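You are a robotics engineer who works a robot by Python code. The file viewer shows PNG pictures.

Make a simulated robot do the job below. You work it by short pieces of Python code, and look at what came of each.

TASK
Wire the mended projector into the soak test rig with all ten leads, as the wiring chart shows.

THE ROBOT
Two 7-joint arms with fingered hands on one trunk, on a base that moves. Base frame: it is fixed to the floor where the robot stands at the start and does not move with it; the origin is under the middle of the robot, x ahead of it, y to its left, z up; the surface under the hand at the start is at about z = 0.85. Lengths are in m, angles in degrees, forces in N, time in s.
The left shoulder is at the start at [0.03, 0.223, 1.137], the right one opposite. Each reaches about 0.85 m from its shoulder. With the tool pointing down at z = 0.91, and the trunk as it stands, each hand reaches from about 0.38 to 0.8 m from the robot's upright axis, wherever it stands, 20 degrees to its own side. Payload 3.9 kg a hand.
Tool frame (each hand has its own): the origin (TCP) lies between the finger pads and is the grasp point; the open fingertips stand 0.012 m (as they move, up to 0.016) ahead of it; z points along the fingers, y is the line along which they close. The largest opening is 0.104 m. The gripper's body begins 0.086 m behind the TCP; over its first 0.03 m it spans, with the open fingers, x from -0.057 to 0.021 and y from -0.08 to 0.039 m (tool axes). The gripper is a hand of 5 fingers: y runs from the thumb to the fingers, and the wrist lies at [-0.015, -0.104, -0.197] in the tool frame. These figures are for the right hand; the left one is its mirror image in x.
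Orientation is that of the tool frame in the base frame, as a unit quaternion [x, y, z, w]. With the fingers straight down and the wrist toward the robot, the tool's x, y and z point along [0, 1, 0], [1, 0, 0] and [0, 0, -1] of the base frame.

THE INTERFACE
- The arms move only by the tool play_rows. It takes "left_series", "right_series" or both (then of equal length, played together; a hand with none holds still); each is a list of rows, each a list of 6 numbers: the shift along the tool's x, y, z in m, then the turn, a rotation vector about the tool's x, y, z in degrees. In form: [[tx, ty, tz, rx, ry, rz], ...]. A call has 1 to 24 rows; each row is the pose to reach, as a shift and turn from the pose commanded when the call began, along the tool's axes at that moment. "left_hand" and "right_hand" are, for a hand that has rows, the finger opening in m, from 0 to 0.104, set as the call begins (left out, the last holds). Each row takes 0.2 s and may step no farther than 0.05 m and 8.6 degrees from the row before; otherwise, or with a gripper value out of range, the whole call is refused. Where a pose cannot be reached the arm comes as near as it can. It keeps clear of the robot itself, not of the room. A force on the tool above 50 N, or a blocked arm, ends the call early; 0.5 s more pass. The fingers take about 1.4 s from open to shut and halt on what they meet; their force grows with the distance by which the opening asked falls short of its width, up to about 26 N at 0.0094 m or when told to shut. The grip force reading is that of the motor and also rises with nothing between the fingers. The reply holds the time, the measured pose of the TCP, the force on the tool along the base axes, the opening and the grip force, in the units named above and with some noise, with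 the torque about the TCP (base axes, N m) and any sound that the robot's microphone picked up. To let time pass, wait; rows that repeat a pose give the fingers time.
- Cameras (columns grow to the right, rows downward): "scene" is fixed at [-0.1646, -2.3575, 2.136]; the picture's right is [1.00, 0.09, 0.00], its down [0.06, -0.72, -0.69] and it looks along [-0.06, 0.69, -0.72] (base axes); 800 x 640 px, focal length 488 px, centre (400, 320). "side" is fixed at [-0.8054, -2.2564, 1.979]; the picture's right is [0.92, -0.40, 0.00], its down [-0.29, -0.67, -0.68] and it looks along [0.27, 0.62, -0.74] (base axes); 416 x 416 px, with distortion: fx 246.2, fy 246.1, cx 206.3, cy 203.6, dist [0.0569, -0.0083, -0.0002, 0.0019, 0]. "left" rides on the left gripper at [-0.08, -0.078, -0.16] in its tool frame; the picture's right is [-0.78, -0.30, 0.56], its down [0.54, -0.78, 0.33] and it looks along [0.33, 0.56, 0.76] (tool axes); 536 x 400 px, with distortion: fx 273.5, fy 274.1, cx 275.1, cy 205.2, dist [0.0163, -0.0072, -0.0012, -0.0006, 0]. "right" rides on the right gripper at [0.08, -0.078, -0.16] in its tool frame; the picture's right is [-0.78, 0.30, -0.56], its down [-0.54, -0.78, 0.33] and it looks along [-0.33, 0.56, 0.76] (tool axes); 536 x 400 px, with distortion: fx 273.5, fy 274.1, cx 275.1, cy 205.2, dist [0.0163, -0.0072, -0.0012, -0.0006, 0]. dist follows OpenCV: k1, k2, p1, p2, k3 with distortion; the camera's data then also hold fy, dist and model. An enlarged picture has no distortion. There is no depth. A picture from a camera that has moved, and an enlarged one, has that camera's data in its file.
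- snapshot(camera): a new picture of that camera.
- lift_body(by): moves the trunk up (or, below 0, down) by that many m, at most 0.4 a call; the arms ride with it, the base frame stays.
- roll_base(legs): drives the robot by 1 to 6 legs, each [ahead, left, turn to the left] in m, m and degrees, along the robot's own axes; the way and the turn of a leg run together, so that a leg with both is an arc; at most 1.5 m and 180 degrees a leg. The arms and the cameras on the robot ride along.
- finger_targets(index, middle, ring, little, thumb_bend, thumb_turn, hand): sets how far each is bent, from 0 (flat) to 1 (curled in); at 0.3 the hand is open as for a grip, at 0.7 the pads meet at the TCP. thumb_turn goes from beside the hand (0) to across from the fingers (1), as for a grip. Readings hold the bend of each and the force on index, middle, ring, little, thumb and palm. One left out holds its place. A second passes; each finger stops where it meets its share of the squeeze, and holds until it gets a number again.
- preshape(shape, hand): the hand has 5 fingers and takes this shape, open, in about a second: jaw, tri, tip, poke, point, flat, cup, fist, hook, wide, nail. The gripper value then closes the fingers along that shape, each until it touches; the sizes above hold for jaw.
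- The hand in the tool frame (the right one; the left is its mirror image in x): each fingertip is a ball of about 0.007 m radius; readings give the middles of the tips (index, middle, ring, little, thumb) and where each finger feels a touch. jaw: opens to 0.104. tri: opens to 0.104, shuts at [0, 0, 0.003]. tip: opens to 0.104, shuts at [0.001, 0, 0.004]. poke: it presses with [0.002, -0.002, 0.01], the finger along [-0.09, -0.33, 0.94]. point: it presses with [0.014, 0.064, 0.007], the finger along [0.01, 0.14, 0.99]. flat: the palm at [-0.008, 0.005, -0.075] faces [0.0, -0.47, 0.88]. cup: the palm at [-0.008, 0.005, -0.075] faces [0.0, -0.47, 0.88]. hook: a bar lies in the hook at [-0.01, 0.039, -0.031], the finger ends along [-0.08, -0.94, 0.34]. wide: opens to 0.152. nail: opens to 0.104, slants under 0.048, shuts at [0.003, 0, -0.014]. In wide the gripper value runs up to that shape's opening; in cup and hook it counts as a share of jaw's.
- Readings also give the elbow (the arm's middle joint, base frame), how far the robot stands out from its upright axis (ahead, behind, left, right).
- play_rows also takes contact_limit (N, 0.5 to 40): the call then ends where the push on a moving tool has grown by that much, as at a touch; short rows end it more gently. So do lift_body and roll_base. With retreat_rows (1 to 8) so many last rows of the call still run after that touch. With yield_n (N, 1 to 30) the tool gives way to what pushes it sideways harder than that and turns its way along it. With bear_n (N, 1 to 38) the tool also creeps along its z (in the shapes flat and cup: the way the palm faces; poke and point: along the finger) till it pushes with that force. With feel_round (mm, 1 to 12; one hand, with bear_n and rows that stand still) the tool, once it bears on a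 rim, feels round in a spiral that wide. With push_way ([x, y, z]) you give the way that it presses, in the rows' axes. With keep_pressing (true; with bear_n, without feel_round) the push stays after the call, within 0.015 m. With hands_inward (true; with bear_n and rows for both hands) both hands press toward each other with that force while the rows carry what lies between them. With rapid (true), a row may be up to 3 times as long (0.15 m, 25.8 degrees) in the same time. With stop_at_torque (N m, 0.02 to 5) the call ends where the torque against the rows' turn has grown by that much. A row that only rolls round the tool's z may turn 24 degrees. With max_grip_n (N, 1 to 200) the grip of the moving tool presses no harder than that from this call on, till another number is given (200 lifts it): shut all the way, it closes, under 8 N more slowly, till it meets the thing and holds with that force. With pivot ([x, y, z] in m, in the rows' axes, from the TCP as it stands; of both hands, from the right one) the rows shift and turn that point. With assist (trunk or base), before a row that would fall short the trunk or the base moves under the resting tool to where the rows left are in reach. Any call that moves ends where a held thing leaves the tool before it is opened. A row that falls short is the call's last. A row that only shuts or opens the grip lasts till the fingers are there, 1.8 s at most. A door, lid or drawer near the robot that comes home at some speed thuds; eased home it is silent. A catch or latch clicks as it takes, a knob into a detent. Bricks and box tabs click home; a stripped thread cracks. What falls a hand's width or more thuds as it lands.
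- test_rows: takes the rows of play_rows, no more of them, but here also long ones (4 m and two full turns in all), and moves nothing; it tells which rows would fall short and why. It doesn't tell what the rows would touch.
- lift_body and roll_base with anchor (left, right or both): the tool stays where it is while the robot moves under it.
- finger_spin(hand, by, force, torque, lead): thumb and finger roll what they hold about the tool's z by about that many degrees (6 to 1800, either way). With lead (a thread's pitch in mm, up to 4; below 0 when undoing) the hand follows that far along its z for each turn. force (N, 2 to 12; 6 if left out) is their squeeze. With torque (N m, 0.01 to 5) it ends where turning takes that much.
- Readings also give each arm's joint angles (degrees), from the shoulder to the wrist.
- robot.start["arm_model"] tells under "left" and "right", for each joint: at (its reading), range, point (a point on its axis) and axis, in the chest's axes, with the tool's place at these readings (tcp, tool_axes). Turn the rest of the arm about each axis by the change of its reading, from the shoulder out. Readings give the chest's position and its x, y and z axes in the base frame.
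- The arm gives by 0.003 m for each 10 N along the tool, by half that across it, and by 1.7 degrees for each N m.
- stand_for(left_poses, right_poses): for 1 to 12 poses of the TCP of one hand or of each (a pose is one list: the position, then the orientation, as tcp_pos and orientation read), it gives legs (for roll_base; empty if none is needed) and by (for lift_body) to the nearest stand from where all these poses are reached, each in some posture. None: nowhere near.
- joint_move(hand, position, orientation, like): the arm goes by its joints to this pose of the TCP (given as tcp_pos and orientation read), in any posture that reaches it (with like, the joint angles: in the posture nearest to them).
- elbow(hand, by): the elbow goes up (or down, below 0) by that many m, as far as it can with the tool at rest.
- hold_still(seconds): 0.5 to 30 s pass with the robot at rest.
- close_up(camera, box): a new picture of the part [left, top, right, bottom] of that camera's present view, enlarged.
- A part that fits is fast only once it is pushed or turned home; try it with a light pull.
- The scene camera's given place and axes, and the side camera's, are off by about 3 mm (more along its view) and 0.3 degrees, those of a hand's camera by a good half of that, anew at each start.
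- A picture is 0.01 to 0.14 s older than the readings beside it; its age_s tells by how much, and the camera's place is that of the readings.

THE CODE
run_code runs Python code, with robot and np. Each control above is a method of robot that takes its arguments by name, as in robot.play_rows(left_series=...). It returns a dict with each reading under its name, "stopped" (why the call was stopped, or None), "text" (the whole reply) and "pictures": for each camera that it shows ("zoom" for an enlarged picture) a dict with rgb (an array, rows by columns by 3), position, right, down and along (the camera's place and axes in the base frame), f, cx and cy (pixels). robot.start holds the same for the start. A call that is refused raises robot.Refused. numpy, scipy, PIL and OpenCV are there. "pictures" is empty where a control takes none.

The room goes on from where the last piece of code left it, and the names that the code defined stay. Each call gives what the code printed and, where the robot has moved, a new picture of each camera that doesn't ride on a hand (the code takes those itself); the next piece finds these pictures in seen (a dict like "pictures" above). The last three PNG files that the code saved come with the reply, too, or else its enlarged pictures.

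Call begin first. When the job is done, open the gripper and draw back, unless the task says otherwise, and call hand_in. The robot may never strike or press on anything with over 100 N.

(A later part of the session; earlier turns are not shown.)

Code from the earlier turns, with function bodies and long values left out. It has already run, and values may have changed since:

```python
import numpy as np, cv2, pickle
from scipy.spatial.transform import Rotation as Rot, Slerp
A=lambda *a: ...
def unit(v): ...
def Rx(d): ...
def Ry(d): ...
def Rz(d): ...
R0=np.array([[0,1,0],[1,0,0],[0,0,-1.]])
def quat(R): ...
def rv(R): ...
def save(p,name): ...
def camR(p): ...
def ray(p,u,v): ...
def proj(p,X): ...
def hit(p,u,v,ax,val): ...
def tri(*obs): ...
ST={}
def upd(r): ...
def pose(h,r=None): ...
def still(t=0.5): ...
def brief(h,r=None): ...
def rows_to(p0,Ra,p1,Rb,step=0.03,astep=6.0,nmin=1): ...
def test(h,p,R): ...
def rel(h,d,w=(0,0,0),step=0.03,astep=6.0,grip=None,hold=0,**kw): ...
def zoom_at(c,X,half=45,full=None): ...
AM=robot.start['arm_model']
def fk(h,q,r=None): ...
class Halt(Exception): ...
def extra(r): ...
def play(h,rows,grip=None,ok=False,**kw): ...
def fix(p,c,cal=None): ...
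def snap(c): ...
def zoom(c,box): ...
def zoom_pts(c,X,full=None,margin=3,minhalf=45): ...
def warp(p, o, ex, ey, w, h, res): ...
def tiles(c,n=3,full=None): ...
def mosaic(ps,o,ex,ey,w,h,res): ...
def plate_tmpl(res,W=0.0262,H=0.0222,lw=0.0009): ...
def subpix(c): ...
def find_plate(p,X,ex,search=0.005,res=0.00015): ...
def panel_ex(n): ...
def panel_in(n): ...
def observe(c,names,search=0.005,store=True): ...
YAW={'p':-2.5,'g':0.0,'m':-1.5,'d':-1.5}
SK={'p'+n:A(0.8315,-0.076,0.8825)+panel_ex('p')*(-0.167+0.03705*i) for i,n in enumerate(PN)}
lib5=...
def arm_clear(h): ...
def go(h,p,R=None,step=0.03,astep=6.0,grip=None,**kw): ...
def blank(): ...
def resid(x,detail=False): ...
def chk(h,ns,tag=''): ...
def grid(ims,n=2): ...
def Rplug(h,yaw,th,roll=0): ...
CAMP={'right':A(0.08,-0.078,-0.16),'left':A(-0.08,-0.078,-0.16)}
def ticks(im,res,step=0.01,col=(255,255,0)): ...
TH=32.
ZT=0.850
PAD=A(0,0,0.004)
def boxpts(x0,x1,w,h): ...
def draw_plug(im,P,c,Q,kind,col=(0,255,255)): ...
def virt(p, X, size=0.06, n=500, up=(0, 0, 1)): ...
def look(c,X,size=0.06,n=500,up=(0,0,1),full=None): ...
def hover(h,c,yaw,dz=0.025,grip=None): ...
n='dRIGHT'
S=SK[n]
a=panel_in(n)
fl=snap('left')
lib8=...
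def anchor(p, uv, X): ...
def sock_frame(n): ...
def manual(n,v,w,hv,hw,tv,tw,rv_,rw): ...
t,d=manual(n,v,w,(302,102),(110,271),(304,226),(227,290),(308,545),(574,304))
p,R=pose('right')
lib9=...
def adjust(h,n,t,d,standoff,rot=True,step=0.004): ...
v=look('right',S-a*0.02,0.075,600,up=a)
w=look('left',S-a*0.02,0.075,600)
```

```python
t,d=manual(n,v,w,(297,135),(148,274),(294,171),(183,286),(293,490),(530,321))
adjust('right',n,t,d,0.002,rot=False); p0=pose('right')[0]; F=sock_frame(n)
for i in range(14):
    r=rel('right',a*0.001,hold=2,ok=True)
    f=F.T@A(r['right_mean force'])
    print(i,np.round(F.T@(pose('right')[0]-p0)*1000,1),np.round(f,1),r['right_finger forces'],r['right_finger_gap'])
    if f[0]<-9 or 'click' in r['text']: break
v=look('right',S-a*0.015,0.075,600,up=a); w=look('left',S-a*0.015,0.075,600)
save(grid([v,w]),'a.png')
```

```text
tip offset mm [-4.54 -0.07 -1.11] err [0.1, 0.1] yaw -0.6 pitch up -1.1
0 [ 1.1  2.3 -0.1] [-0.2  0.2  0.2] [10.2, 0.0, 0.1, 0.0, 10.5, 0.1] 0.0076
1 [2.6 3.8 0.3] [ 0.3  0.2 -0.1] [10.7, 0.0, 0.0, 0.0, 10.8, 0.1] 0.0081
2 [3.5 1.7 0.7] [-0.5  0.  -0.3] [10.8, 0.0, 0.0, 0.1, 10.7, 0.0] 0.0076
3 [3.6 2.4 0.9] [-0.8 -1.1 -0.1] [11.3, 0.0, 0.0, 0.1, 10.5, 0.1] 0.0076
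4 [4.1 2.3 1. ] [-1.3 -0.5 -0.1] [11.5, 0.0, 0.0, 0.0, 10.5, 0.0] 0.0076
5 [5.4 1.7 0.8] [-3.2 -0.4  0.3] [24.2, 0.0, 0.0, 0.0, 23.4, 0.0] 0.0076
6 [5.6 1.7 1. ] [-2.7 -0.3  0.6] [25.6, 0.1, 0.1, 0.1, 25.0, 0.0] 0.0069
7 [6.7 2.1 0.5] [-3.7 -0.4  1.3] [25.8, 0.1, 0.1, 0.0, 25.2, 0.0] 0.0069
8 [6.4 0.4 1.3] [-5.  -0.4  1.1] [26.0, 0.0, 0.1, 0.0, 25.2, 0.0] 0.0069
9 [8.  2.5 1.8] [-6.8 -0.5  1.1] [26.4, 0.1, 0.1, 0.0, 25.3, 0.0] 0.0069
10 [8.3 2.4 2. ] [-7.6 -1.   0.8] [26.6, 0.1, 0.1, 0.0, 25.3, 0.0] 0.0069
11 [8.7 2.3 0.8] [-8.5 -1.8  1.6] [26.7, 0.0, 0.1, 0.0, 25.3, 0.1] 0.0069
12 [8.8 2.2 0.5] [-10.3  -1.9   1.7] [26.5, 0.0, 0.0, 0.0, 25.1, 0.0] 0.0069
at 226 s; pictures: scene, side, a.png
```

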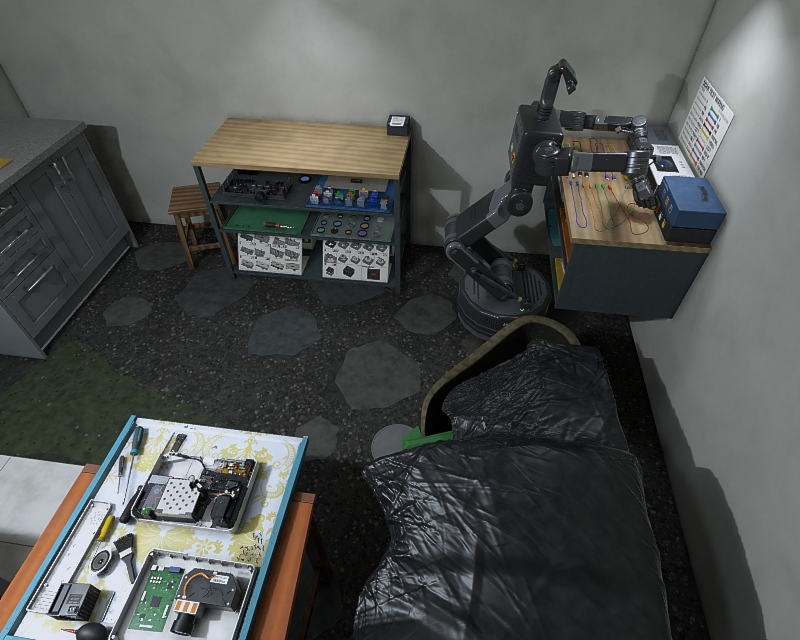

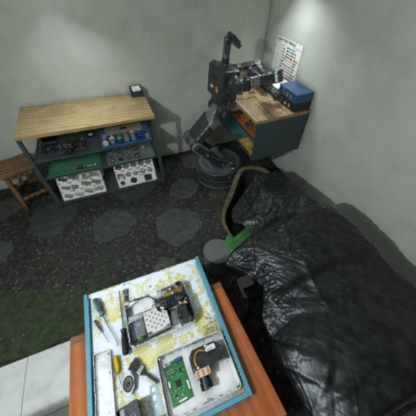

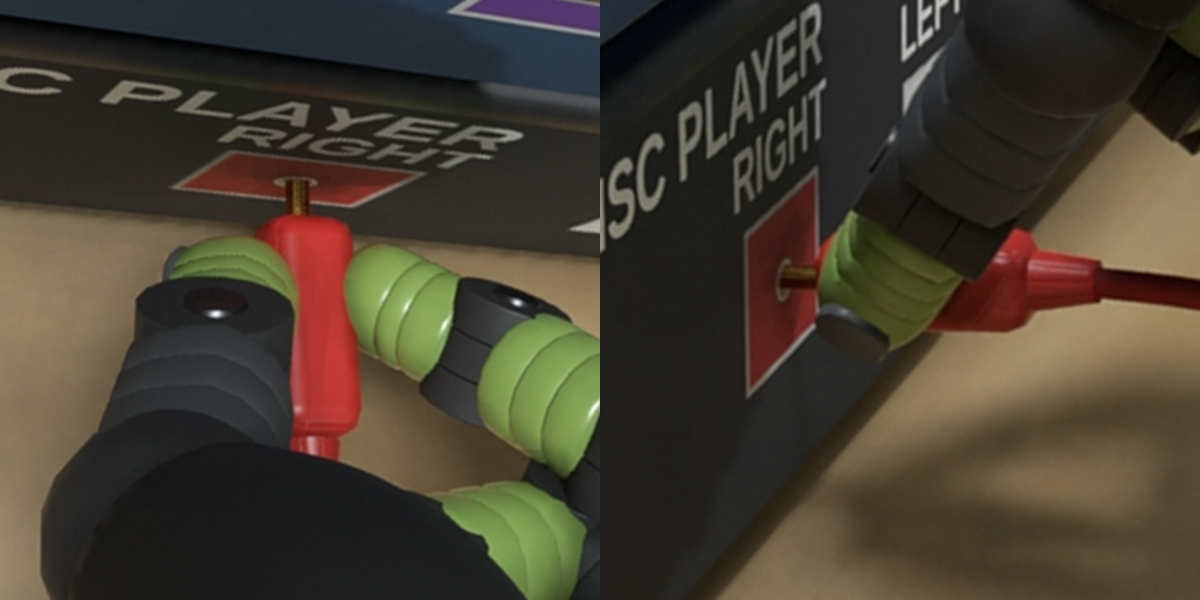

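```python
r=rel('right',F@A(0,0.001,-0.001),hold=2,ok=True); print(np.round(F.T@A(r['right_mean force']),1))
for i in range(10):
    r=rel('right',a*0.001,hold=2,ok=True)
    f=F.T@A(r['right_mean force'])
    print(i,np.round(F.T@(pose('right')[0]-p0)*1000,1),np.round(f,1),r['right_finger forces'],r['right_finger_gap'])
    if f[0]<-17 or 'click' in r['text']: break
v=look('right',S-a*0.015,0.075,600,up=a); w=look('left',S-a*0.015,0.075,600)
save(grid([v,w]),'a.png')
```

```text
[-10.9  -2.1   2.1]
0 [10.1  1.6 -0.3] [-11.3  -2.5   2. ] [27.1, 0.1, 0.0, 0.0, 24.3, 0.0] 0.0069
1 [10.3  1.5 -0.4] [-11.8  -2.5   2. ] [27.0, 0.1, 0.0, 0.0, 24.5, 0.0] 0.0069
  >> heard: snap
2 [12.9  2.3 -0.1] [-10.1  -1.7   1.2] [26.1, 0.1, 0.1, 0.0, 24.3, 0.0] 0.0069
3 [13.1  2.3 -0.1] [-9.5 -1.7  1.1] [26.1, 0.0, 0.1, 0.0, 24.2, 0.2] 0.0069
4 [14.   2.4  0.4] [-10.8  -1.9   1.4] [26.4, 0.1, 0.0, 0.0, 24.4, 0.1] 0.0069
5 [14.2  2.3  0.7] [-12.   -1.8   1. ] [26.4, 0.0, 0.1, 0.0, 24.3, 0.0] 0.0069
6 [14.3  2.3  0.7] [-12.2  -1.7   0.9] [26.4, 0.0, 0.0, 0.1, 24.5, 0.0] 0.0069
7 [14.6  1.9  0. ] [-13.8  -1.5   2.1] [26.7, 0.1, 0.0, 0.0, 24.6, 0.0] 0.0069
8 [14.9  1.9  0.2] [-15.7  -2.    0.6] [26.6, 0.0, 0.1, 0.0, 24.6, 0.0] 0.0069
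9 [15.   1.9  0.1] [-16.   -2.    2.1] [27.0, 0.1, 0.1, 0.1, 24.6, 0.0] 0.0069
at 234 s; pictures: scene, side, a.png
```

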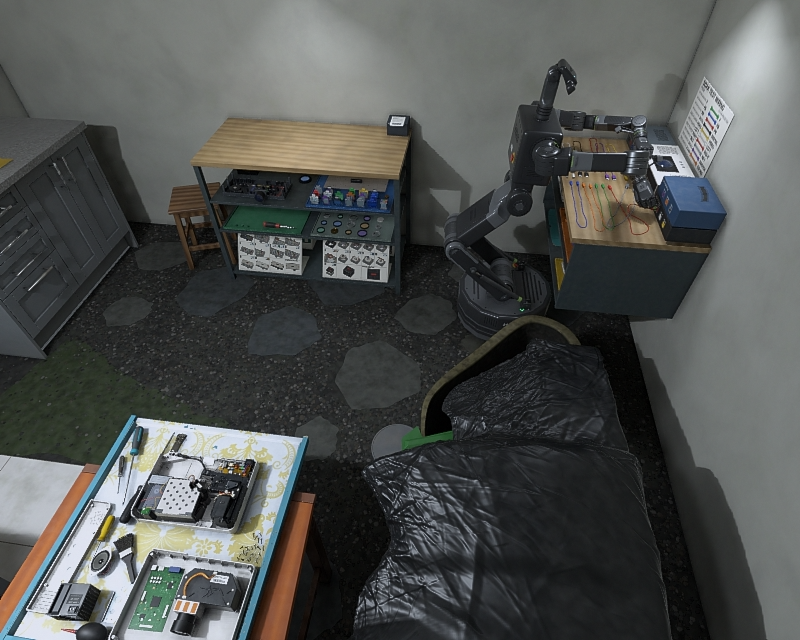

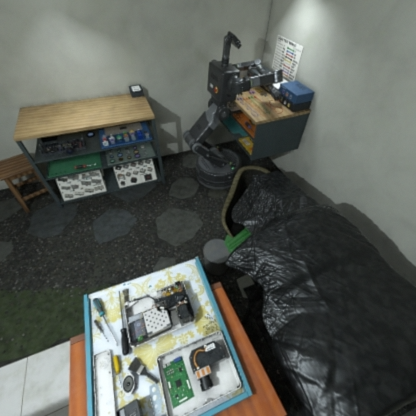

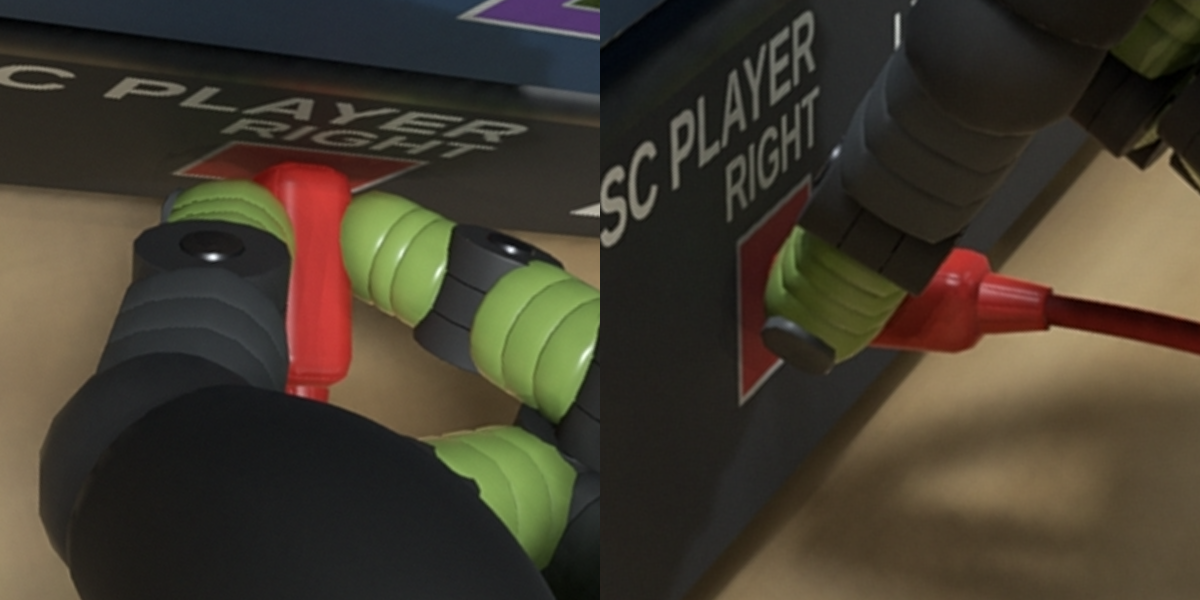

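```python
def unload(h,n,target=0.0,maxit=16):
    a=panel_in(n); F=sock_frame(n); f=F.T@A(still()[h+'_mean force'])
    for i in range(maxit):
        if abs(f[0]-target)<1.2: break
        d=np.clip((f[0]-target)*0.0005,-0.004,0.004)
        r=rel(h,a*d,hold=2,ok=True); f=F.T@A(r[h+'_mean force'])
        print('   unload',np.round(F.T@(pose(h)[0]-SK[n])*1000,1),np.round(f,1))
    return f
unload('right',n,2.5)
v0=look('right',S-a*0.015,0.06,400,up=a)
unload('right',n,0)
play('right',[[0]*6]*4,0.02); brief('right')
rel('right',-a*0.012+A(0,0,0.03),step=0.008); rel('right',-a*0.02+A(0,0,0.04),step=0.02); still()
v=look('right',S-a*0.015,0.06,400,up=a); w=look('left',S-a*0.015,0.06,400)
save(grid([v0,v,w],3),'a.png')
z=zoom('scene',[550,130,700,250]); save(z,'b.png')
```

```text
unload [-12.2   0.3   8.1] [-12.2  -1.9   1.4]
   unload [-12.5  -0.2   6.3] [-8.  -1.4  0.8]
   unload [-13.8   0.2   6. ] [-1.1 -1.7 -0.3]
   unload [-14.2   0.4   6.1] [ 1.8 -1.3 -1.1]
   unload [-14.2   0.3   6.2] [ 2.9 -1.6 -1.4]
   unload [-13.6   0.4   6.5] [-0.2 -1.8 -1.7]
right p [ 0.8014 -0.368   0.8905] rot [ 28.5 -29.7 -90.1] F [-0.1, 0.3, -0.3] T [-0.01, 0.0, 0.06] gap 0.0185 gf 0.1 ff [0.0, 0.1, 0.0, 0.0, 0.0, 0.0] stop None
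at 244 s; pictures: scene, side, a.png, b.png
```

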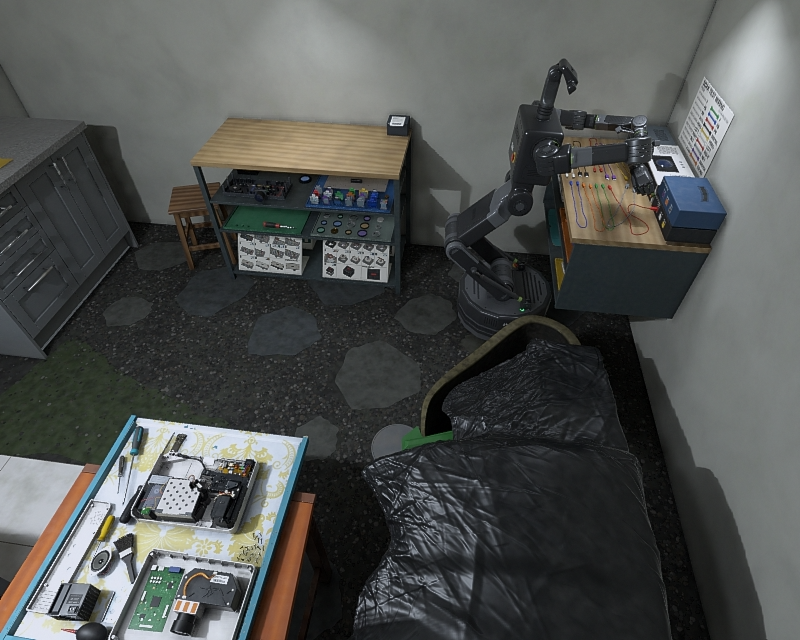

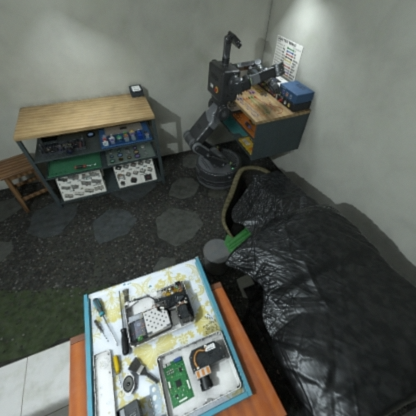

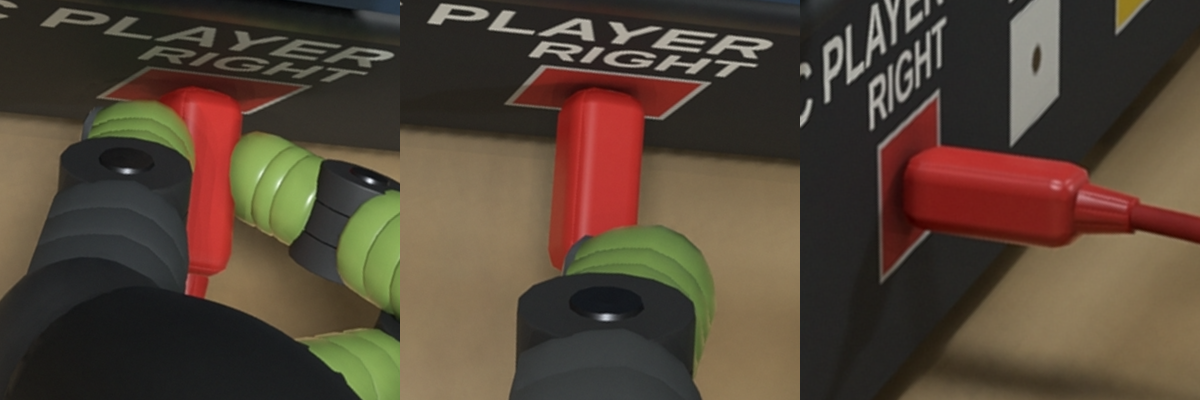

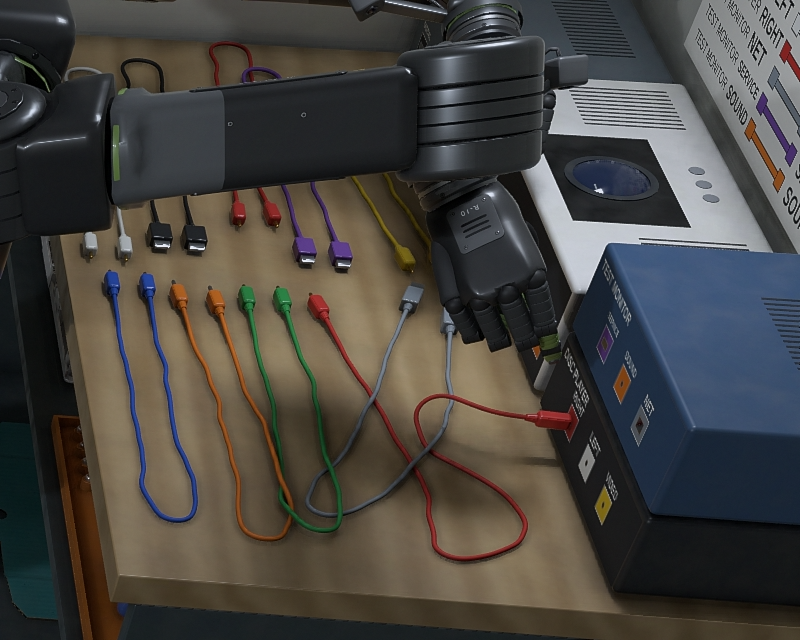

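```python
lib10=r'''
def ik(h,p,R,q0=None,r=None,margin=4.0,tries=1,seed=0):
    from scipy.optimize import least_squares
    rg=np.array(AM[h]['range']); lo,hi=rg[:,0]+margin,rg[:,1]-margin
    q0=A(ST[h+'_joint angles'] if q0 is None else q0); rs=np.random.RandomState(seed); best=None
    for k in range(tries):
        qs=np.clip(q0 if k==0 else rs.uniform(lo,hi),lo+0.1,hi-0.1)
        def f(q):
            P,T=fk(h,q,r); return np.r_[(P[7]-p)*1000,rv(T@R.T)*3,(q-qs)*0.003]
        s=least_squares(f,qs,bounds=(lo,hi),max_nfev=60); e=np.linalg.norm(s.fun[:6])
        if best is None or e<best[0]: best=(e,s.x)
        if e<0.5: break
    return best
def stance(x,y,hd=0,dz=0):
    bx,by,bh=ST['robot x, y, heading']; Q=Rz(hd-bh)
    c=Q@(A(ST['chest position'])-A(bx,by,0))+A(x,y,dz)
    return {'chest position':c,'chest axes':(Q@A(ST['chest axes']).T).T}
'''
open('lib10.py','w').write(lib10); exec(lib10)
print(ST['robot x, y, heading'])
qR=ST['right_joint angles']; qL=list(qR)
import time; t0=time.time()
for st in [(0.237,-0.232,0),(0.255,-0.232,0),(0.24,-0.232,15),(0.24,-0.3,-15)]:
    print(st); rr=stance(*st)
    for h,ns in [('right',['dVIDEO','mNET','pSOUND','pSERVICE','pRIGHT','pLEFT','pVIDEO']),('left',['gDIGITAL','gPR','gY','pY','pNET','pLEFT','pRIGHT','pSERVICE','pSOUND'])]:
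        out=[]
        for n in ns:
            e,q=ik(h,SK[n]-panel_in(n)*0.008+A(0,0,0.007),Rplug(h,YAW[n[0]],34),qR,rr,margin=6,tries=2); out.append('%s:%.0f'%(n,e))
        print('  ',h,out)
print(time.time()-t0)
```

```text
[0.2366, -0.2322, 0.0]
(0.237, -0.232, 0)
   right ['dVIDEO:0', 'mNET:0', 'pSOUND:0', 'pSERVICE:0', 'pRIGHT:6', 'pLEFT:27', 'pVIDEO:48']
   left ['gDIGITAL:0', 'gPR:0', 'gY:0', 'pY:0', 'pNET:0', 'pLEFT:0', 'pRIGHT:0', 'pSERVICE:0', 'pSOUND:0']
(0.255, -0.232, 0)
   right ['dVIDEO:0', 'mNET:0', 'pSOUND:0', 'pSERVICE:0', 'pRIGHT:3', 'pLEFT:23', 'pVIDEO:45']
   left ['gDIGITAL:0', 'gPR:0', 'gY:0', 'pY:0', 'pNET:0', 'pLEFT:0', 'pRIGHT:0', 'pSERVICE:0', 'pSOUND:0']
(0.24, -0.232, 15)
   right ['dVIDEO:0', 'mNET:0', 'pSOUND:0', 'pSERVICE:0', 'pRIGHT:0', 'pLEFT:0', 'pVIDEO:0']
   left ['gDIGITAL:0', 'gPR:0', 'gY:0', 'pY:0', 'pNET:0', 'pLEFT:0', 'pRIGHT:0', 'pSERVICE:1', 'pSOUND:21']
(0.24, -0.3, -15)
   right ['dVIDEO:0', 'mNET:0', 'pSOUND:56', 'pSERVICE:77', 'pRIGHT:99', 'pLEFT:120', 'pVIDEO:143']
   left ['gDIGITAL:0', 'gPR:0', 'gY:0', 'pY:0', 'pNET:0', 'pLEFT:0', 'pRIGHT:0', 'pSERVICE:0', 'pSOUND:0']
17.245176553726196
at 244 s; pictures: none, as the robot has not moved
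```

```python
z=zoom('scene',[440,80,640,240]); cy=ST['chest position'][1]
im,_=warp(z,[0.25,cy-0.14,1.0],[1,0,0],[0,0,-1],0.7,0.7,0.001); a1=ticks(im,0.001,0.05)
z=zoom('side',[175,30,275,130])
im,_=warp(z,[0.25,cy-0.14,1.0],[1,0,0],[0,0,-1],0.7,0.7,0.001); a2=ticks(im,0.001,0.05)
save(grid([a1,a2]),'a.png')
```

```text
at 244 s; pictures: a.png
```

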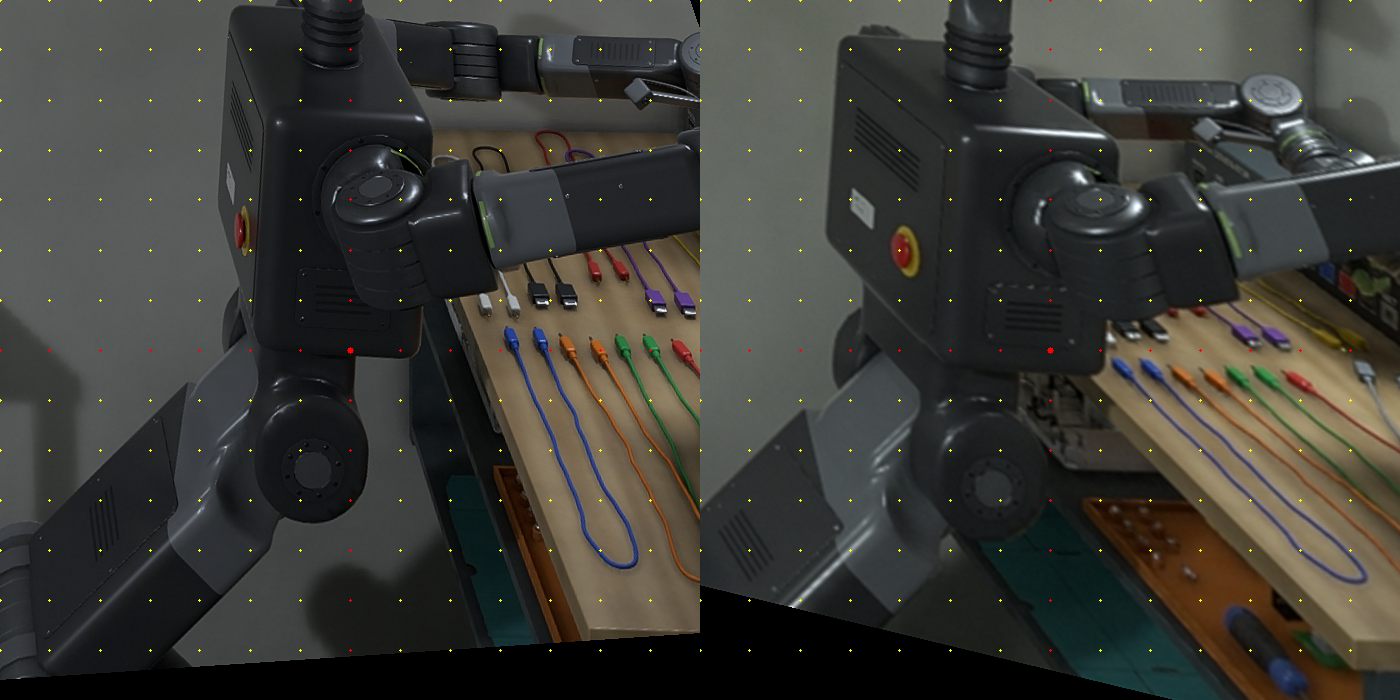

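```python
for st in [(0.25,-0.33,-20),(0.25,-0.33,-30),(0.26,-0.38,-25),(0.25,-0.28,-40)]:
    rr=stance(*st); out=[]
    for n in ['mSERVICE','dLEFT','dVIDEO']:
        e,q=ik('left',SK[n]-panel_in(n)*0.008+A(0,0,0.007),Rplug('left',YAW[n[0]],34),qR,rr,margin=6,tries=2); out.append('%s:%.0f'%(n,e))
    print(st,'left',out,np.round(q))
for st in [(0.25,-0.232,20),(0.25,-0.232,30)]:
    rr=stance(*st); out=[]
    for n in ['mNET','pRIGHT','pVIDEO','pNET','pPB','pY']:
        e,q=ik('right',SK[n]-panel_in(n)*0.008+A(0,0,0.007),Rplug('right',YAW[n[0]],34),qR,rr,margin=6,tries=2); out.append('%s:%.0f'%(n,e))
    print(st,'right',out)
for x,y,yw in [(0.6,-0.4,-40),(0.6,-0.4,-70),(0.6,-0.4,-90),(0.68,-0.45,-45)]:
    e,q=ik('right',A(x,y,0.863),Rplug('right',yw,32),qR,None,margin=6,tries=2); print('right pick',x,y,yw,round(e),np.round(q))
for x,y,yw in [(0.62,-0.15,90),(0.49,-0.15,90),(0.76,-0.14,65),(0.665,-0.15,105)]:
    e,q=ik('left',A(x,y,0.863),Rplug('left',yw,32),qR,None,margin=6,tries=2); print('left pick',x,y,yw,round(e),np.round(q))
```

```text
(0.25, -0.33, -20) left ['mSERVICE:0', 'dLEFT:0', 'dVIDEO:0'] [  96.  -10. -117.   59. -105.  105.    6.]
(0.25, -0.33, -30) left ['mSERVICE:0', 'dLEFT:0', 'dVIDEO:0'] [  99.    4. -118.   72. -103.  107.   15.]
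(0.26, -0.38, -25) left ['mSERVICE:0', 'dLEFT:0', 'dVIDEO:0'] [ 100.    6. -118.   81. -103.  107.   18.]
(0.25, -0.28, -40) left ['mSERVICE:0', 'dLEFT:0', 'dVIDEO:0'] [  98.    9. -118.   70. -100.  109.   18.]
(0.25, -0.232, 20) right ['mNET:0', 'pRIGHT:0', 'pVIDEO:0', 'pNET:0', 'pPB:60', 'pY:82']
(0.25, -0.232, 30) right ['mNET:0', 'pRIGHT:0', 'pVIDEO:0', 'pNET:0', 'pPB:26', 'pY:47']
right pick 0.6 -0.4 -40 0 [ 101.   12. -120.  110.  -84.  107.   57.]
right pick 0.6 -0.4 -70 0 [ 100.   13. -120.   95.  -68.  105.   68.]
right pick 0.6 -0.4 -90 0 [  99.   16. -120.   87.  -58.  103.   76.]
right pick 0.68 -0.45 -45 0 [  99.   19. -120.   96.  -91.  109.   41.]
left pick 0.62 -0.15 90 0 [  94.    1. -114.   70.  -57.  109.   77.]
left pick 0.49 -0.15 90 0 [ 101.    4. -120.  100.  -49.   89.   94.]
left pick 0.76 -0.14 65 4 [  96.  -17. -140.   35.  -59.  109.   27.]
left pick 0.665 -0.15 105 0 [  94.   -3. -123.   50.  -46.  109.   73.]
at 244 s; pictures: none, as the robot has not moved
```

```python
z1=zoom('scene',[380,290,680,530]); z2=zoom('side',[195,150,345,300])
save(grid([z1,cv2.resize(z2['rgb'],(832,832))[:640]]),'a.png'); print(z1['rgb'].shape,z2['rgb'].shape)
```

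```text
(640, 800, 3) (416, 416, 3)
at 244 s; pictures: a.png
```

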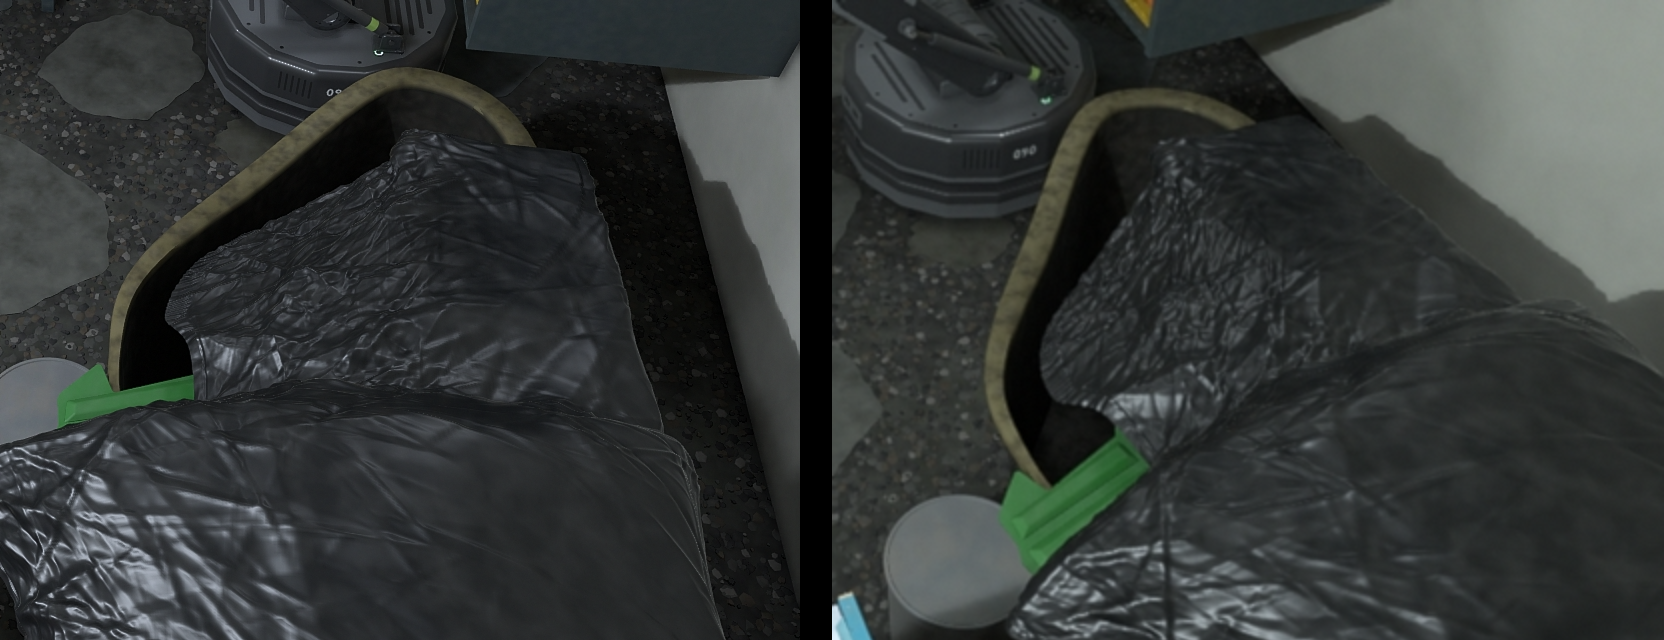

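```python
for nme,a_,b_ in [('tarp corner L',(403,135),(1160,143)),('tarp corner R',(585,157),(1320,122)),('rim top',(395,78),(1115,100)),('rim left',(130,285),(997,370)),('hump',(640,420),(1560,305)),('led',(378,52),(1046,101))]:
    print(nme,tri((z1,*a_),(z2,(b_[0]-832)/2-0.25,b_[1]/2-0.25)))
lib11=r'''
def rob(p):
    x,y,hd=ST['robot x, y, heading']; return Rz(hd)@A(p)+A(x,y,0)
def park(h,z=1.08):
    s=1 if h=='left' else -1; hd=ST['robot x, y, heading'][2]
    p,R=pose(h)
    if p[2]<1.0: go(h,[min(p[0],0.76),p[1],1.0],R)
    go(h,rob([0.47,s*0.24,z]),Rz(hd)@Ry(-10)@R0)
def drive(x,y,hd):
    bx,by,bh=ST['robot x, y, heading']; legs=[]
    d=Rz(-bh)@A(x-bx,y-by,0)
    if np.linalg.norm(d)>0.004: legs.append([float(d[0]),float(d[1]),0.])
    if abs(hd-bh)>0.7: legs.append([0.,0.,float(hd-bh)])
    if not legs: return
    r=upd(robot.roll_base(legs=legs,contact_limit=10)); print('base',ST['robot x, y, heading'],extra(r))
    if r['stopped']: raise Halt(r['stopped'])
'''
open('lib11.py','w').write(lib11); exec(lib11)
park('left'); print(ST['left_joint angles'],ST['left_elbow'])
park('right'); print(ST['right_joint angles'],ST['right_elbow'])
```

```text
tarp corner L (array([ 0.3054, -0.8101,  0.4448]), [1.68, 1.68])
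tarp corner R (array([ 0.6162, -0.8321,  0.4217]), [16.51, 16.51])
rim top (array([ 0.3104, -0.6518,  0.4211]), [4.26, 4.26])
rim left (array([-0.1511, -1.1232,  0.3975]), [6.73, 6.73])
hump (array([ 0.5132, -1.4541,  0.6136]), [15.62, 15.62])
led (array([ 0.3432, -0.3602,  0.1961]), [9.3, 9.3])
[93.6, 62.1, -66.0, 125.7, 62.5, -86.6, 59.5] [0.4368, 0.2727, 1.1517]
[142.6, 61.1, -122.6, 125.9, -108.7, 64.9, -111.1] [0.3929, -0.7321, 1.2656]
at 258 s; pictures: scene, side
```

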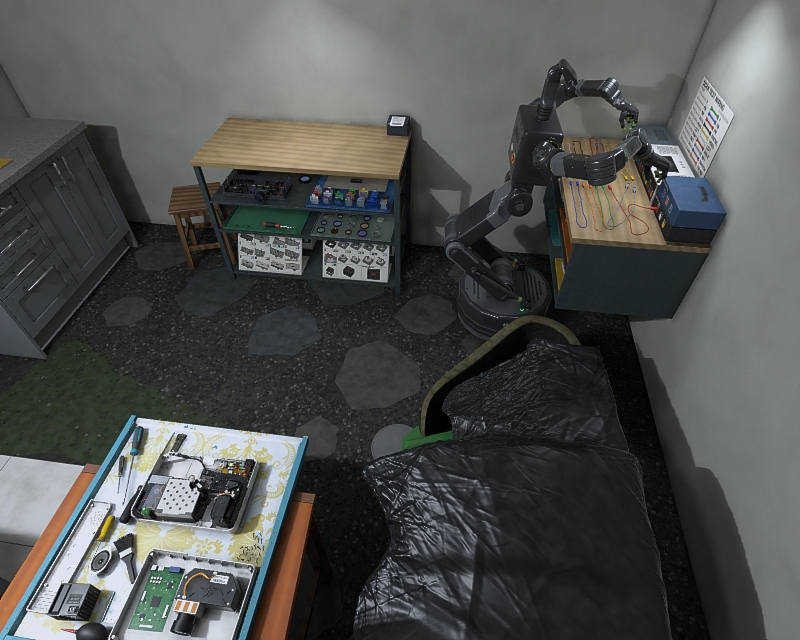

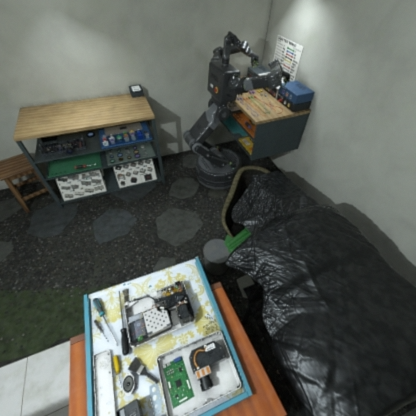

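```python
rr=stance(0.25,-0.285,-36)
for n in ['dVIDEO','pVIDEO']:
    e,q=ik('left',SK[n]-panel_in(n)*0.008+A(0,0,0.007),Rplug('left',YAW[n[0]],36),qR,rr,margin=5,tries=1); print(n,round(e,1),np.round(q))
e,q=ik('left',A(0.757,-0.068,0.863),Rplug('left',-90,32),qR,rr,margin=5,tries=1); print('pick',round(e,1),np.round(q))
go('left',[0.62,0.0,1.15],Ry(-10)@R0)
drive(0.25,-0.285,-36)
p=A(0.64,-0.05,1.17); R=Rz(-10)@Ry(-25)@R0
go('left',p,R); q=A(ST['left_joint angles']); print(q,ST['left_elbow'])
like=[q[0],q[1],q[2],q[3],q[4]-180,-q[5],q[6]-180]
e,q2=ik('left',p,R,like); print(like,e,q2)
```

```text
dVIDEO 0.0 [  98.    4. -118.   67. -102.  108.   16.]
pVIDEO 0.0 [ 113.   78. -133.  129. -136.  107.    9.]
pick 0.0 [  95.  127. -116.  126. -110.   24. -129.]
base [0.2508, -0.2852, -35.7] 
  >> left hand out of reach, approached as far as the arm can: row 4 (row 4: joint 4 at its end (1 is at the shoulder); short by 0.026 m and 3.0 degrees)
  >> left hand out of reach, approached as far as the arm can: row 1 (row 1: joint 4 at its end (1 is at the shoulder); short by 0.022 m and 2.0 degrees)
  >> left hand out of reach, approached as far as the arm can: row 1 (row 1: joint 4 at its end (1 is at the shoulder); short by 0.023 m and 3.0 degrees)
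  >> left hand out of reach, approached as far as the arm can: row 1 (row 1: joint 4 at its end (1 is at the shoulder); short by 0.018 m and 2.0 degrees)
  >> left hand out of reach, approached as far as the arm can: row 1 (row 1: joint 4 at its end (1 is at the shoulder); short by 0.025 m and 3.0 degrees)
  >> left hand out of reach, approached as far as the arm can: row 1 (row 1: joint 4 at its end (1 is at the shoulder); short by 0.025 m and 3.0 degrees)
  >> left hand out of reach, approached as far as the arm can: row 1 (row 1: joint 4 at its end (1 is at the shoulder); short by 0.019 m and 2.0 degrees)
  >> left hand out of reach, approached as far as the arm can: row 1 (row 1: joint 4 at its end (1 is at the shoulder); short by 0.022 m and 3.0 degrees)
  >> left hand out of reach, approached as far as the arm can: row 1 (row 1: joint 4 at its end (1 is at the shoulder); short by 0.022 m and 3.0 degrees)
  >> left hand out of reach, approached as far as the arm can: row 1 (row 1: joint 4 at its end (1 is at the shoulder); short by 0.027 m and 3.0 degrees)
  !! off by 0.1446 m 16.8 deg
Traceback (most recent call last):
  File "code42", line 9, in <module>
    go('left',p,R); q=A(ST['left_joint angles']); print(q,ST['left_elbow'])
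    ~~^^^^^^^^^^^^
Halt: fell short
at 274 s; pictures: scene, side
```

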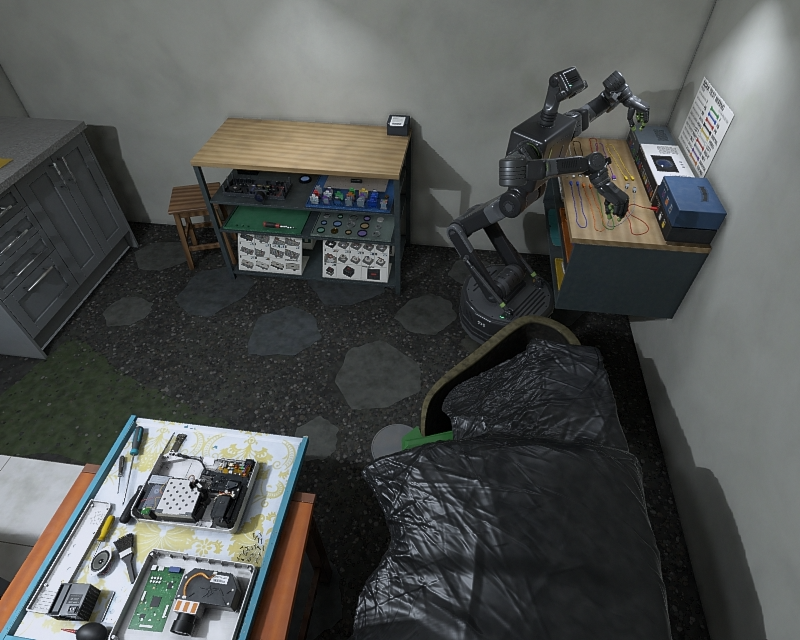

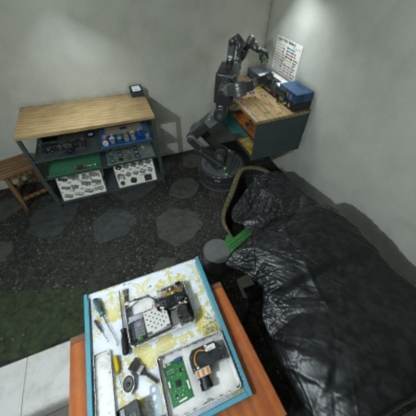

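```python
lib5=lib5.replace("c1=arm_clear(h)\n","c1=arm_clear(h)\n        if 'out of reach' in r['text']: raise Halt('out of reach')\n"); open('lib5.py','w').write(lib5); exec(lib5)
print(ST['left_joint angles'],ST['left_elbow'],ST['right_joint angles'],ST['right_elbow']); brief('left'); brief('right')
for p,R in [(A(0.76,-0.03,1.05),Rz(-50)@Ry(-25)@R0),(A(0.76,-0.05,1.03),Rz(-60)@Ry(-40)@R0),(A(0.76,-0.07,1.0),Rplug('left',-90,32)),(A(0.76,-0.07,1.05),Rplug('left',-120,32))]:
    e,q=ik('left',p,R); print(round(e,1),np.round(q),fk('left',q)[0][3])
    e,q=ik('left',p,R,[q[0],q[1],q[2],q[3],q[4]-180,-q[5],q[6]-180]); print('   flip',round(e,1),np.round(q))
```

```text
[111.4, 85.6, -47.0, 143.9, 90.6, -105.7, 63.1] [0.6221, 0.1244, 1.1682] [142.2, 61.1, -122.9, 125.9, -109.3, 64.7, -110.8] [0.0845, -0.7818, 1.2641]
left p [ 0.6777 -0.1896  1.1701] rot [ -2.3 -15.4 -23.8] F [0.6, 0.0, -0.2] T [-0.02, -0.02, -0.02] gap 0.0121 gf 0.1 ff [0.0, 0.0, 0.0, 0.0, 0.0, 0.2] stop None
right p [ 0.4889 -0.7526  1.0819] rot [ -3.2  -9.8 -35.7] F [0.1, -0.1, -0.6] T [0.01, 0.03, 0.0] gap 0.0185 gf 0.1 ff [0.1, 0.1, 0.0, 0.0, 0.0, 0.1] stop None
0.0 [129. 133. -91. 121. 109. -68. -26.] [0.4125 0.1865 1.0201]
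   flip 0.0 [  46.  143.  -74.  121. -159.  -33. -104.]
0.0 [ 138.  140. -103.  116.  122.  -65.  -48.] [0.4026 0.1628 0.973 ]
   flip 0.0 [  29.  136.  -81.  116. -128.  -59. -143.]
0.0 [110. 130. -93. 131.  87. -56.  48.] [0.4074 0.2061 1.0887]
   flip 0.0 [ 110.  130.  -93.  131.  -93.   56. -132.]
0.0 [120. 118. -91. 112. 113. -76.  12.] [0.478  0.1962 1.0804]
   flip 0.0 [ 120.  118.  -91.  112.  -67.   76. -168.]
at 274 s; pictures: none, as the robot has not moved
```

```python
drive(0.25,-0.285,0)
go('left',[0.68,0.05,1.13],Rz(0)@Ry(-25)@R0); print(ST['left_joint angles'],ST['left_elbow'])
go('left',[0.72,0.02,1.10],Rz(-20)@Ry(-35)@Rx(-15)@R0); q=A(ST['left_joint angles']); print(q,ST['left_elbow'])
p,R=pose('left')
like=[q[0],q[1],q[2],q[3],q[4]-180,-q[5],q[6]-180]
e,q2=ik('left',p,R,like); print(like,e,q2)
print(np.round([fk('left',q+(q2-q)*s)[0][7] for s in np.linspace(0,1,7)],3))
```

```text
base [0.2495, -0.284, -0.3] 
[92.4, 88.7, -59.9, 134.1, 64.6, -67.8, 50.3] [0.3046, 0.2642, 1.155]
[ 83.1  92.7 -69.9 119.3 107.4 -25.3  -0.1] [0.2854, 0.2626, 1.1496]
[np.float64(83.1), np.float64(92.7), np.float64(-69.9), np.float64(119.3), np.float64(-72.6), np.float64(25.3), np.float64(-180.1)] 7.578001292086219 [ 158.777    93.9077 -143.      121.4437  -86.113    29.2598 -168.    ]
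[[ 0.718  0.021  1.103]
 [ 0.763  0.084  1.136]
 [ 0.775  0.102  1.21 ]
 [ 0.749  0.061  1.265]
 [ 0.714 -0.002  1.251]
 [ 0.7   -0.028  1.176]
 [ 0.719  0.016  1.099]]
at 282 s; pictures: scene, side
```

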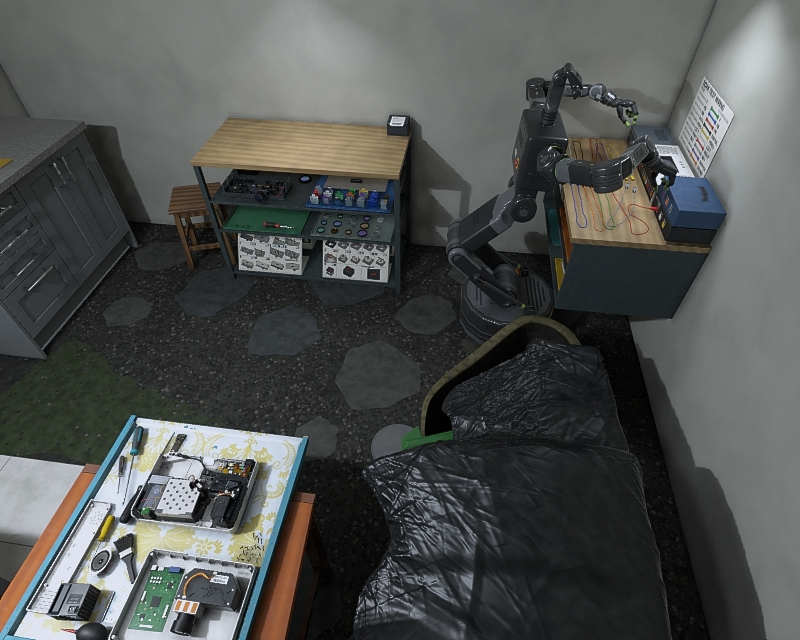

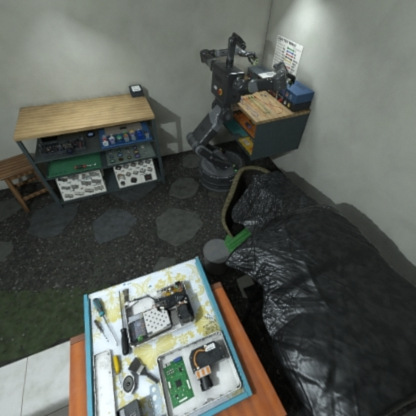

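```python
p=A(0.72,-0.02,1.10); R=Rplug('left',-70,32)
e,q2=ik('left',p,R,[100,70,-95,125,-110,60,-110]); print(e,q2)
path=np.array([fk('left',q+(q2-q)*s)[0][7] for s in np.linspace(0,1,9)]); print(np.round(path,3))
if e<1 and path[:,2].min()>1.02 and path[:,0].max()<0.88 and path[:,1].max()<0.25:
    r=upd(robot.joint_move(hand='left',position=p.tolist(),orientation=quat(R),like=[float(x) for x in q2])); print(extra(r),ST['left_joint angles'],ST['left_elbow']); brief('left')
```

```text
5.510749060418135e-05 [ 110.3866   76.6926  -85.5285  121.5276 -100.8501   65.3231  -99.7358]
[[ 0.718  0.021  1.103]
 [ 0.761  0.045  1.148]
 [ 0.774  0.038  1.214]
 [ 0.756 -0.001  1.269]
 [ 0.718 -0.058  1.286]
 [ 0.681 -0.106  1.255]
 [ 0.666 -0.121  1.19 ]
 [ 0.682 -0.091  1.127]
 [ 0.72  -0.02   1.1  ]]
 [99.5, 76.7, -74.3, 121.7, -102.0, 67.2, -100.7] [0.3739, 0.2531, 1.1642]
left p [ 0.7207 -0.0203  1.0998] rot [-31.6  -5.4  19.2] F [-0.9, 0.1, 0.1] T [0.01, -0.03, 0.01] gap 0.0121 gf 0.1 ff [0.0, 0.0, 0.1, 0.0, 0.0, 0.0] stop None
at 288 s; pictures: scene, side
```

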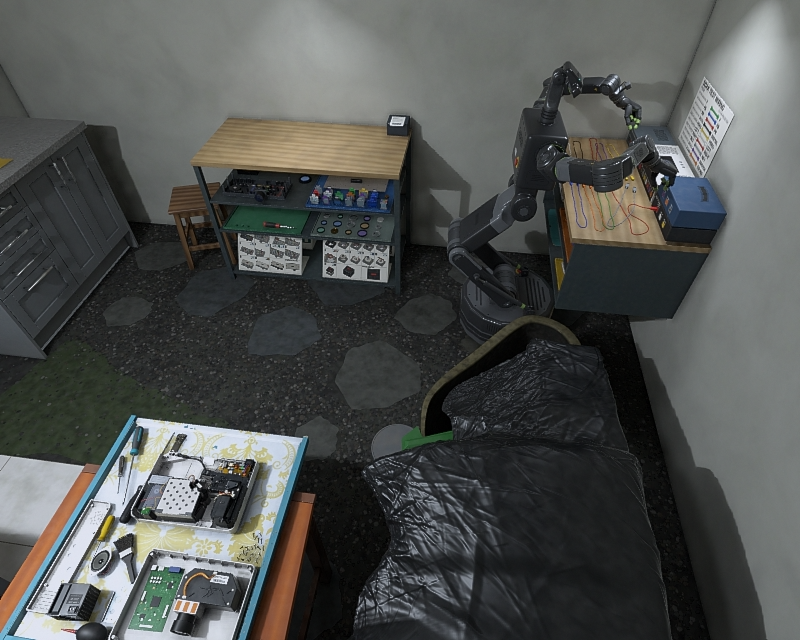

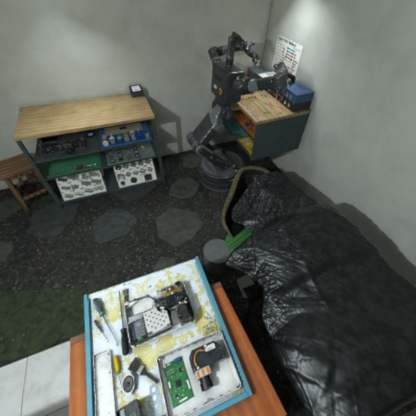

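```python
lib12=r'''
from scipy.optimize import minimize
KIND={'rca':(0.0265,0.012,0.012,0.009,0.0032,0.0032),'jack':(0.0265,0.0115,0.0115,0.014,0.0035,0.0035),'usb':(0.027,0.017,0.009,0.009,0.012,0.0045),'hdmi':(0.027,0.021,0.011,0.008,0.014,0.0045),'net':(0.027,0.015,0.012,0.010,0.0117,0.008)}
def parts(kind):
    L,W,H,l,w,h=KIND[kind]; b=0.002 if kind in('rca','jack') else 0.0008
    body=np.vstack([boxpts(-L/2,L/2,W-2*b,H-2*b),boxpts(-L/2+b,L/2-b,W,H-2*b),boxpts(-L/2+b,L/2-b,W-2*b,H)])
    t=np.linspace(0,2*np.pi,12,endpoint=False)
    ring=lambda x,r:np.stack([np.full(12,x),r*np.cos(t),r*np.sin(t)],1)
    rel_=np.vstack([ring(-L/2,0.0036),ring(-L/2-0.008,0.0026)])
    if kind in('rca','jack'): nose=np.vstack([ring(L/2,w/2),ring(L/2+l-0.0012,w/2),ring(L/2+l,w/5)])
    else: nose=np.vstack([boxpts(L/2,L/2+l-0.0015,w,h),boxpts(L/2,L/2+l,w-0.002,h-0.002)])
    return body,rel_,nose
def hulls(p,c,Q,kind): return [cv2.convexHull(proj(p,c+b@Q.T).astype(np.float32))[:,0] for b in parts(kind)]
def outline(p,c,Q,kind,col=(0,255,255),im=None):
    im=np.ascontiguousarray(p['rgb'].copy() if im is None else im)
    for hl in hulls(p,c,Q,kind): cv2.polylines(im,[np.round(hl*16).astype(np.int32)],True,col,1,cv2.LINE_AA,4)
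    return im
def fillm(shape,hs):
    m=np.zeros(shape,np.uint8)
    for hl in hs: cv2.fillConvexPoly(m,np.round(hl*16).astype(np.int32),255,cv2.LINE_AA,4)
    return m
def chroma(im):
    f=cv2.GaussianBlur(im.astype(np.float32),(0,0),1.2); s=f.sum(2)+12
    return np.stack([(f[...,0]-f[...,1])/s,(f[...,1]-f[...,2])/s],2)
def fit_table(p,c,yaw,kind,rng=0.005):
    ch=chroma(p['rgb']); sh=ch.shape[:2]; c=A(c)
    m=fillm(sh,hulls(p,c,Rz(yaw),kind)[:1]); inner=cv2.erode(m,np.ones((25,25)))>200
    cp=np.median(ch[inner],0)
    tb=(ch[...,0]>0.02)&(ch[...,0]<0.12)&(ch[...,1]>0.04)&(ch[...,1]<0.17); ct=np.median(ch[tb],0) if tb.sum()>500 else A(0.07,0.1)
    D=np.linalg.norm(cp-ct); dp=np.linalg.norm(ch-cp,axis=2); dt=np.linalg.norm(ch-ct,axis=2)
    L=np.clip((dt-dp)/D*3,-1,1); L[(dp>0.75*D)&(L>0)]=-0.3
    lime=(ch[...,0]<-0.03)&(ch[...,0]>-0.19)&(ch[...,1]>0.17)
    L[lime]=0
    def cost(x):
        cc=c+Rz(yaw)@A(x[0],x[1],0)*1e-3
        return -float((fillm(sh,hulls(p,cc,Rz(yaw+x[2]),kind)[:2])*L).sum())/255
    g=np.arange(-rng*1000,rng*1000+0.1,rng*1000/3)
    x0=min(((i,j,k) for i in g for j in g for k in(-8,0,8)),key=cost)
    s=minimize(cost,x0,method='Nelder-Mead',options=dict(initial_simplex=A(x0)+np.vstack([np.zeros(3),np.diag([1,1,3])]),xatol=0.05,fatol=2))
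    cc=c+Rz(yaw)@A(s.x[0],s.x[1],0)*1e-3; area=fillm(sh,hulls(p,cc,Rz(yaw+s.x[2]),kind)[:2]).sum()/255
    return cc,yaw+s.x[2],-s.fun/area
BACK=0.0025
def gpose(h,c,yaw,th=None):
    R=Rplug(h,yaw,TH if th is None else th); return A(c)-Rz(yaw)@A(BACK,0,0)-R@PAD,R
def locate(h,x,y,yaw,kind,th=None,high=0.96):
    c=A(x,y,ZT+KIND[kind][2]/2); g,R=gpose(h,c,yaw,th); off=R@CAMP[h]; off=off/off[2]*0.04
    p,_=pose(h); op=KIND[kind][1]+0.009
    if np.linalg.norm((p-g-off)[:2])>0.03:
        if p[2]<high-0.01: go(h,[p[0],p[1],high])
        go(h,[*(g+off)[:2],high],R,grip=op)
    go(h,g+off,R,grip=op); still()
    for i in range(2):
        v=look(h,c,0.07,400,up=Rz(yaw)@A(1,0,0)); c,yaw,sc=fit_table(v,c,yaw,kind,0.006 if i==0 else 0.002)
    print('located',c,'yaw %.1f score %.2f'%(yaw,sc))
    return c,yaw,sc,outline(v,c,Rz(yaw),kind)
'''
open('lib12.py','w').write(lib12); exec(lib12)
c,yaw,sc,im=locate('left',0.756,-0.059,-88,'rca'); save(im,'a.png'); print(ST['left_joint angles'],arm_clear('left'))
```

```text
located [ 0.7555 -0.0591  0.856 ] yaw -85.3 score 0.87
[76.7, 72.3, -87.3, 113.1, -111.5, 33.2, -118.5] {'stack': 0.362, 'proj': 0.174, 'table': 0.174, 'lwall': 0.17, 'fwall': 0.359}
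at 291 s; pictures: scene, side, a.png
```

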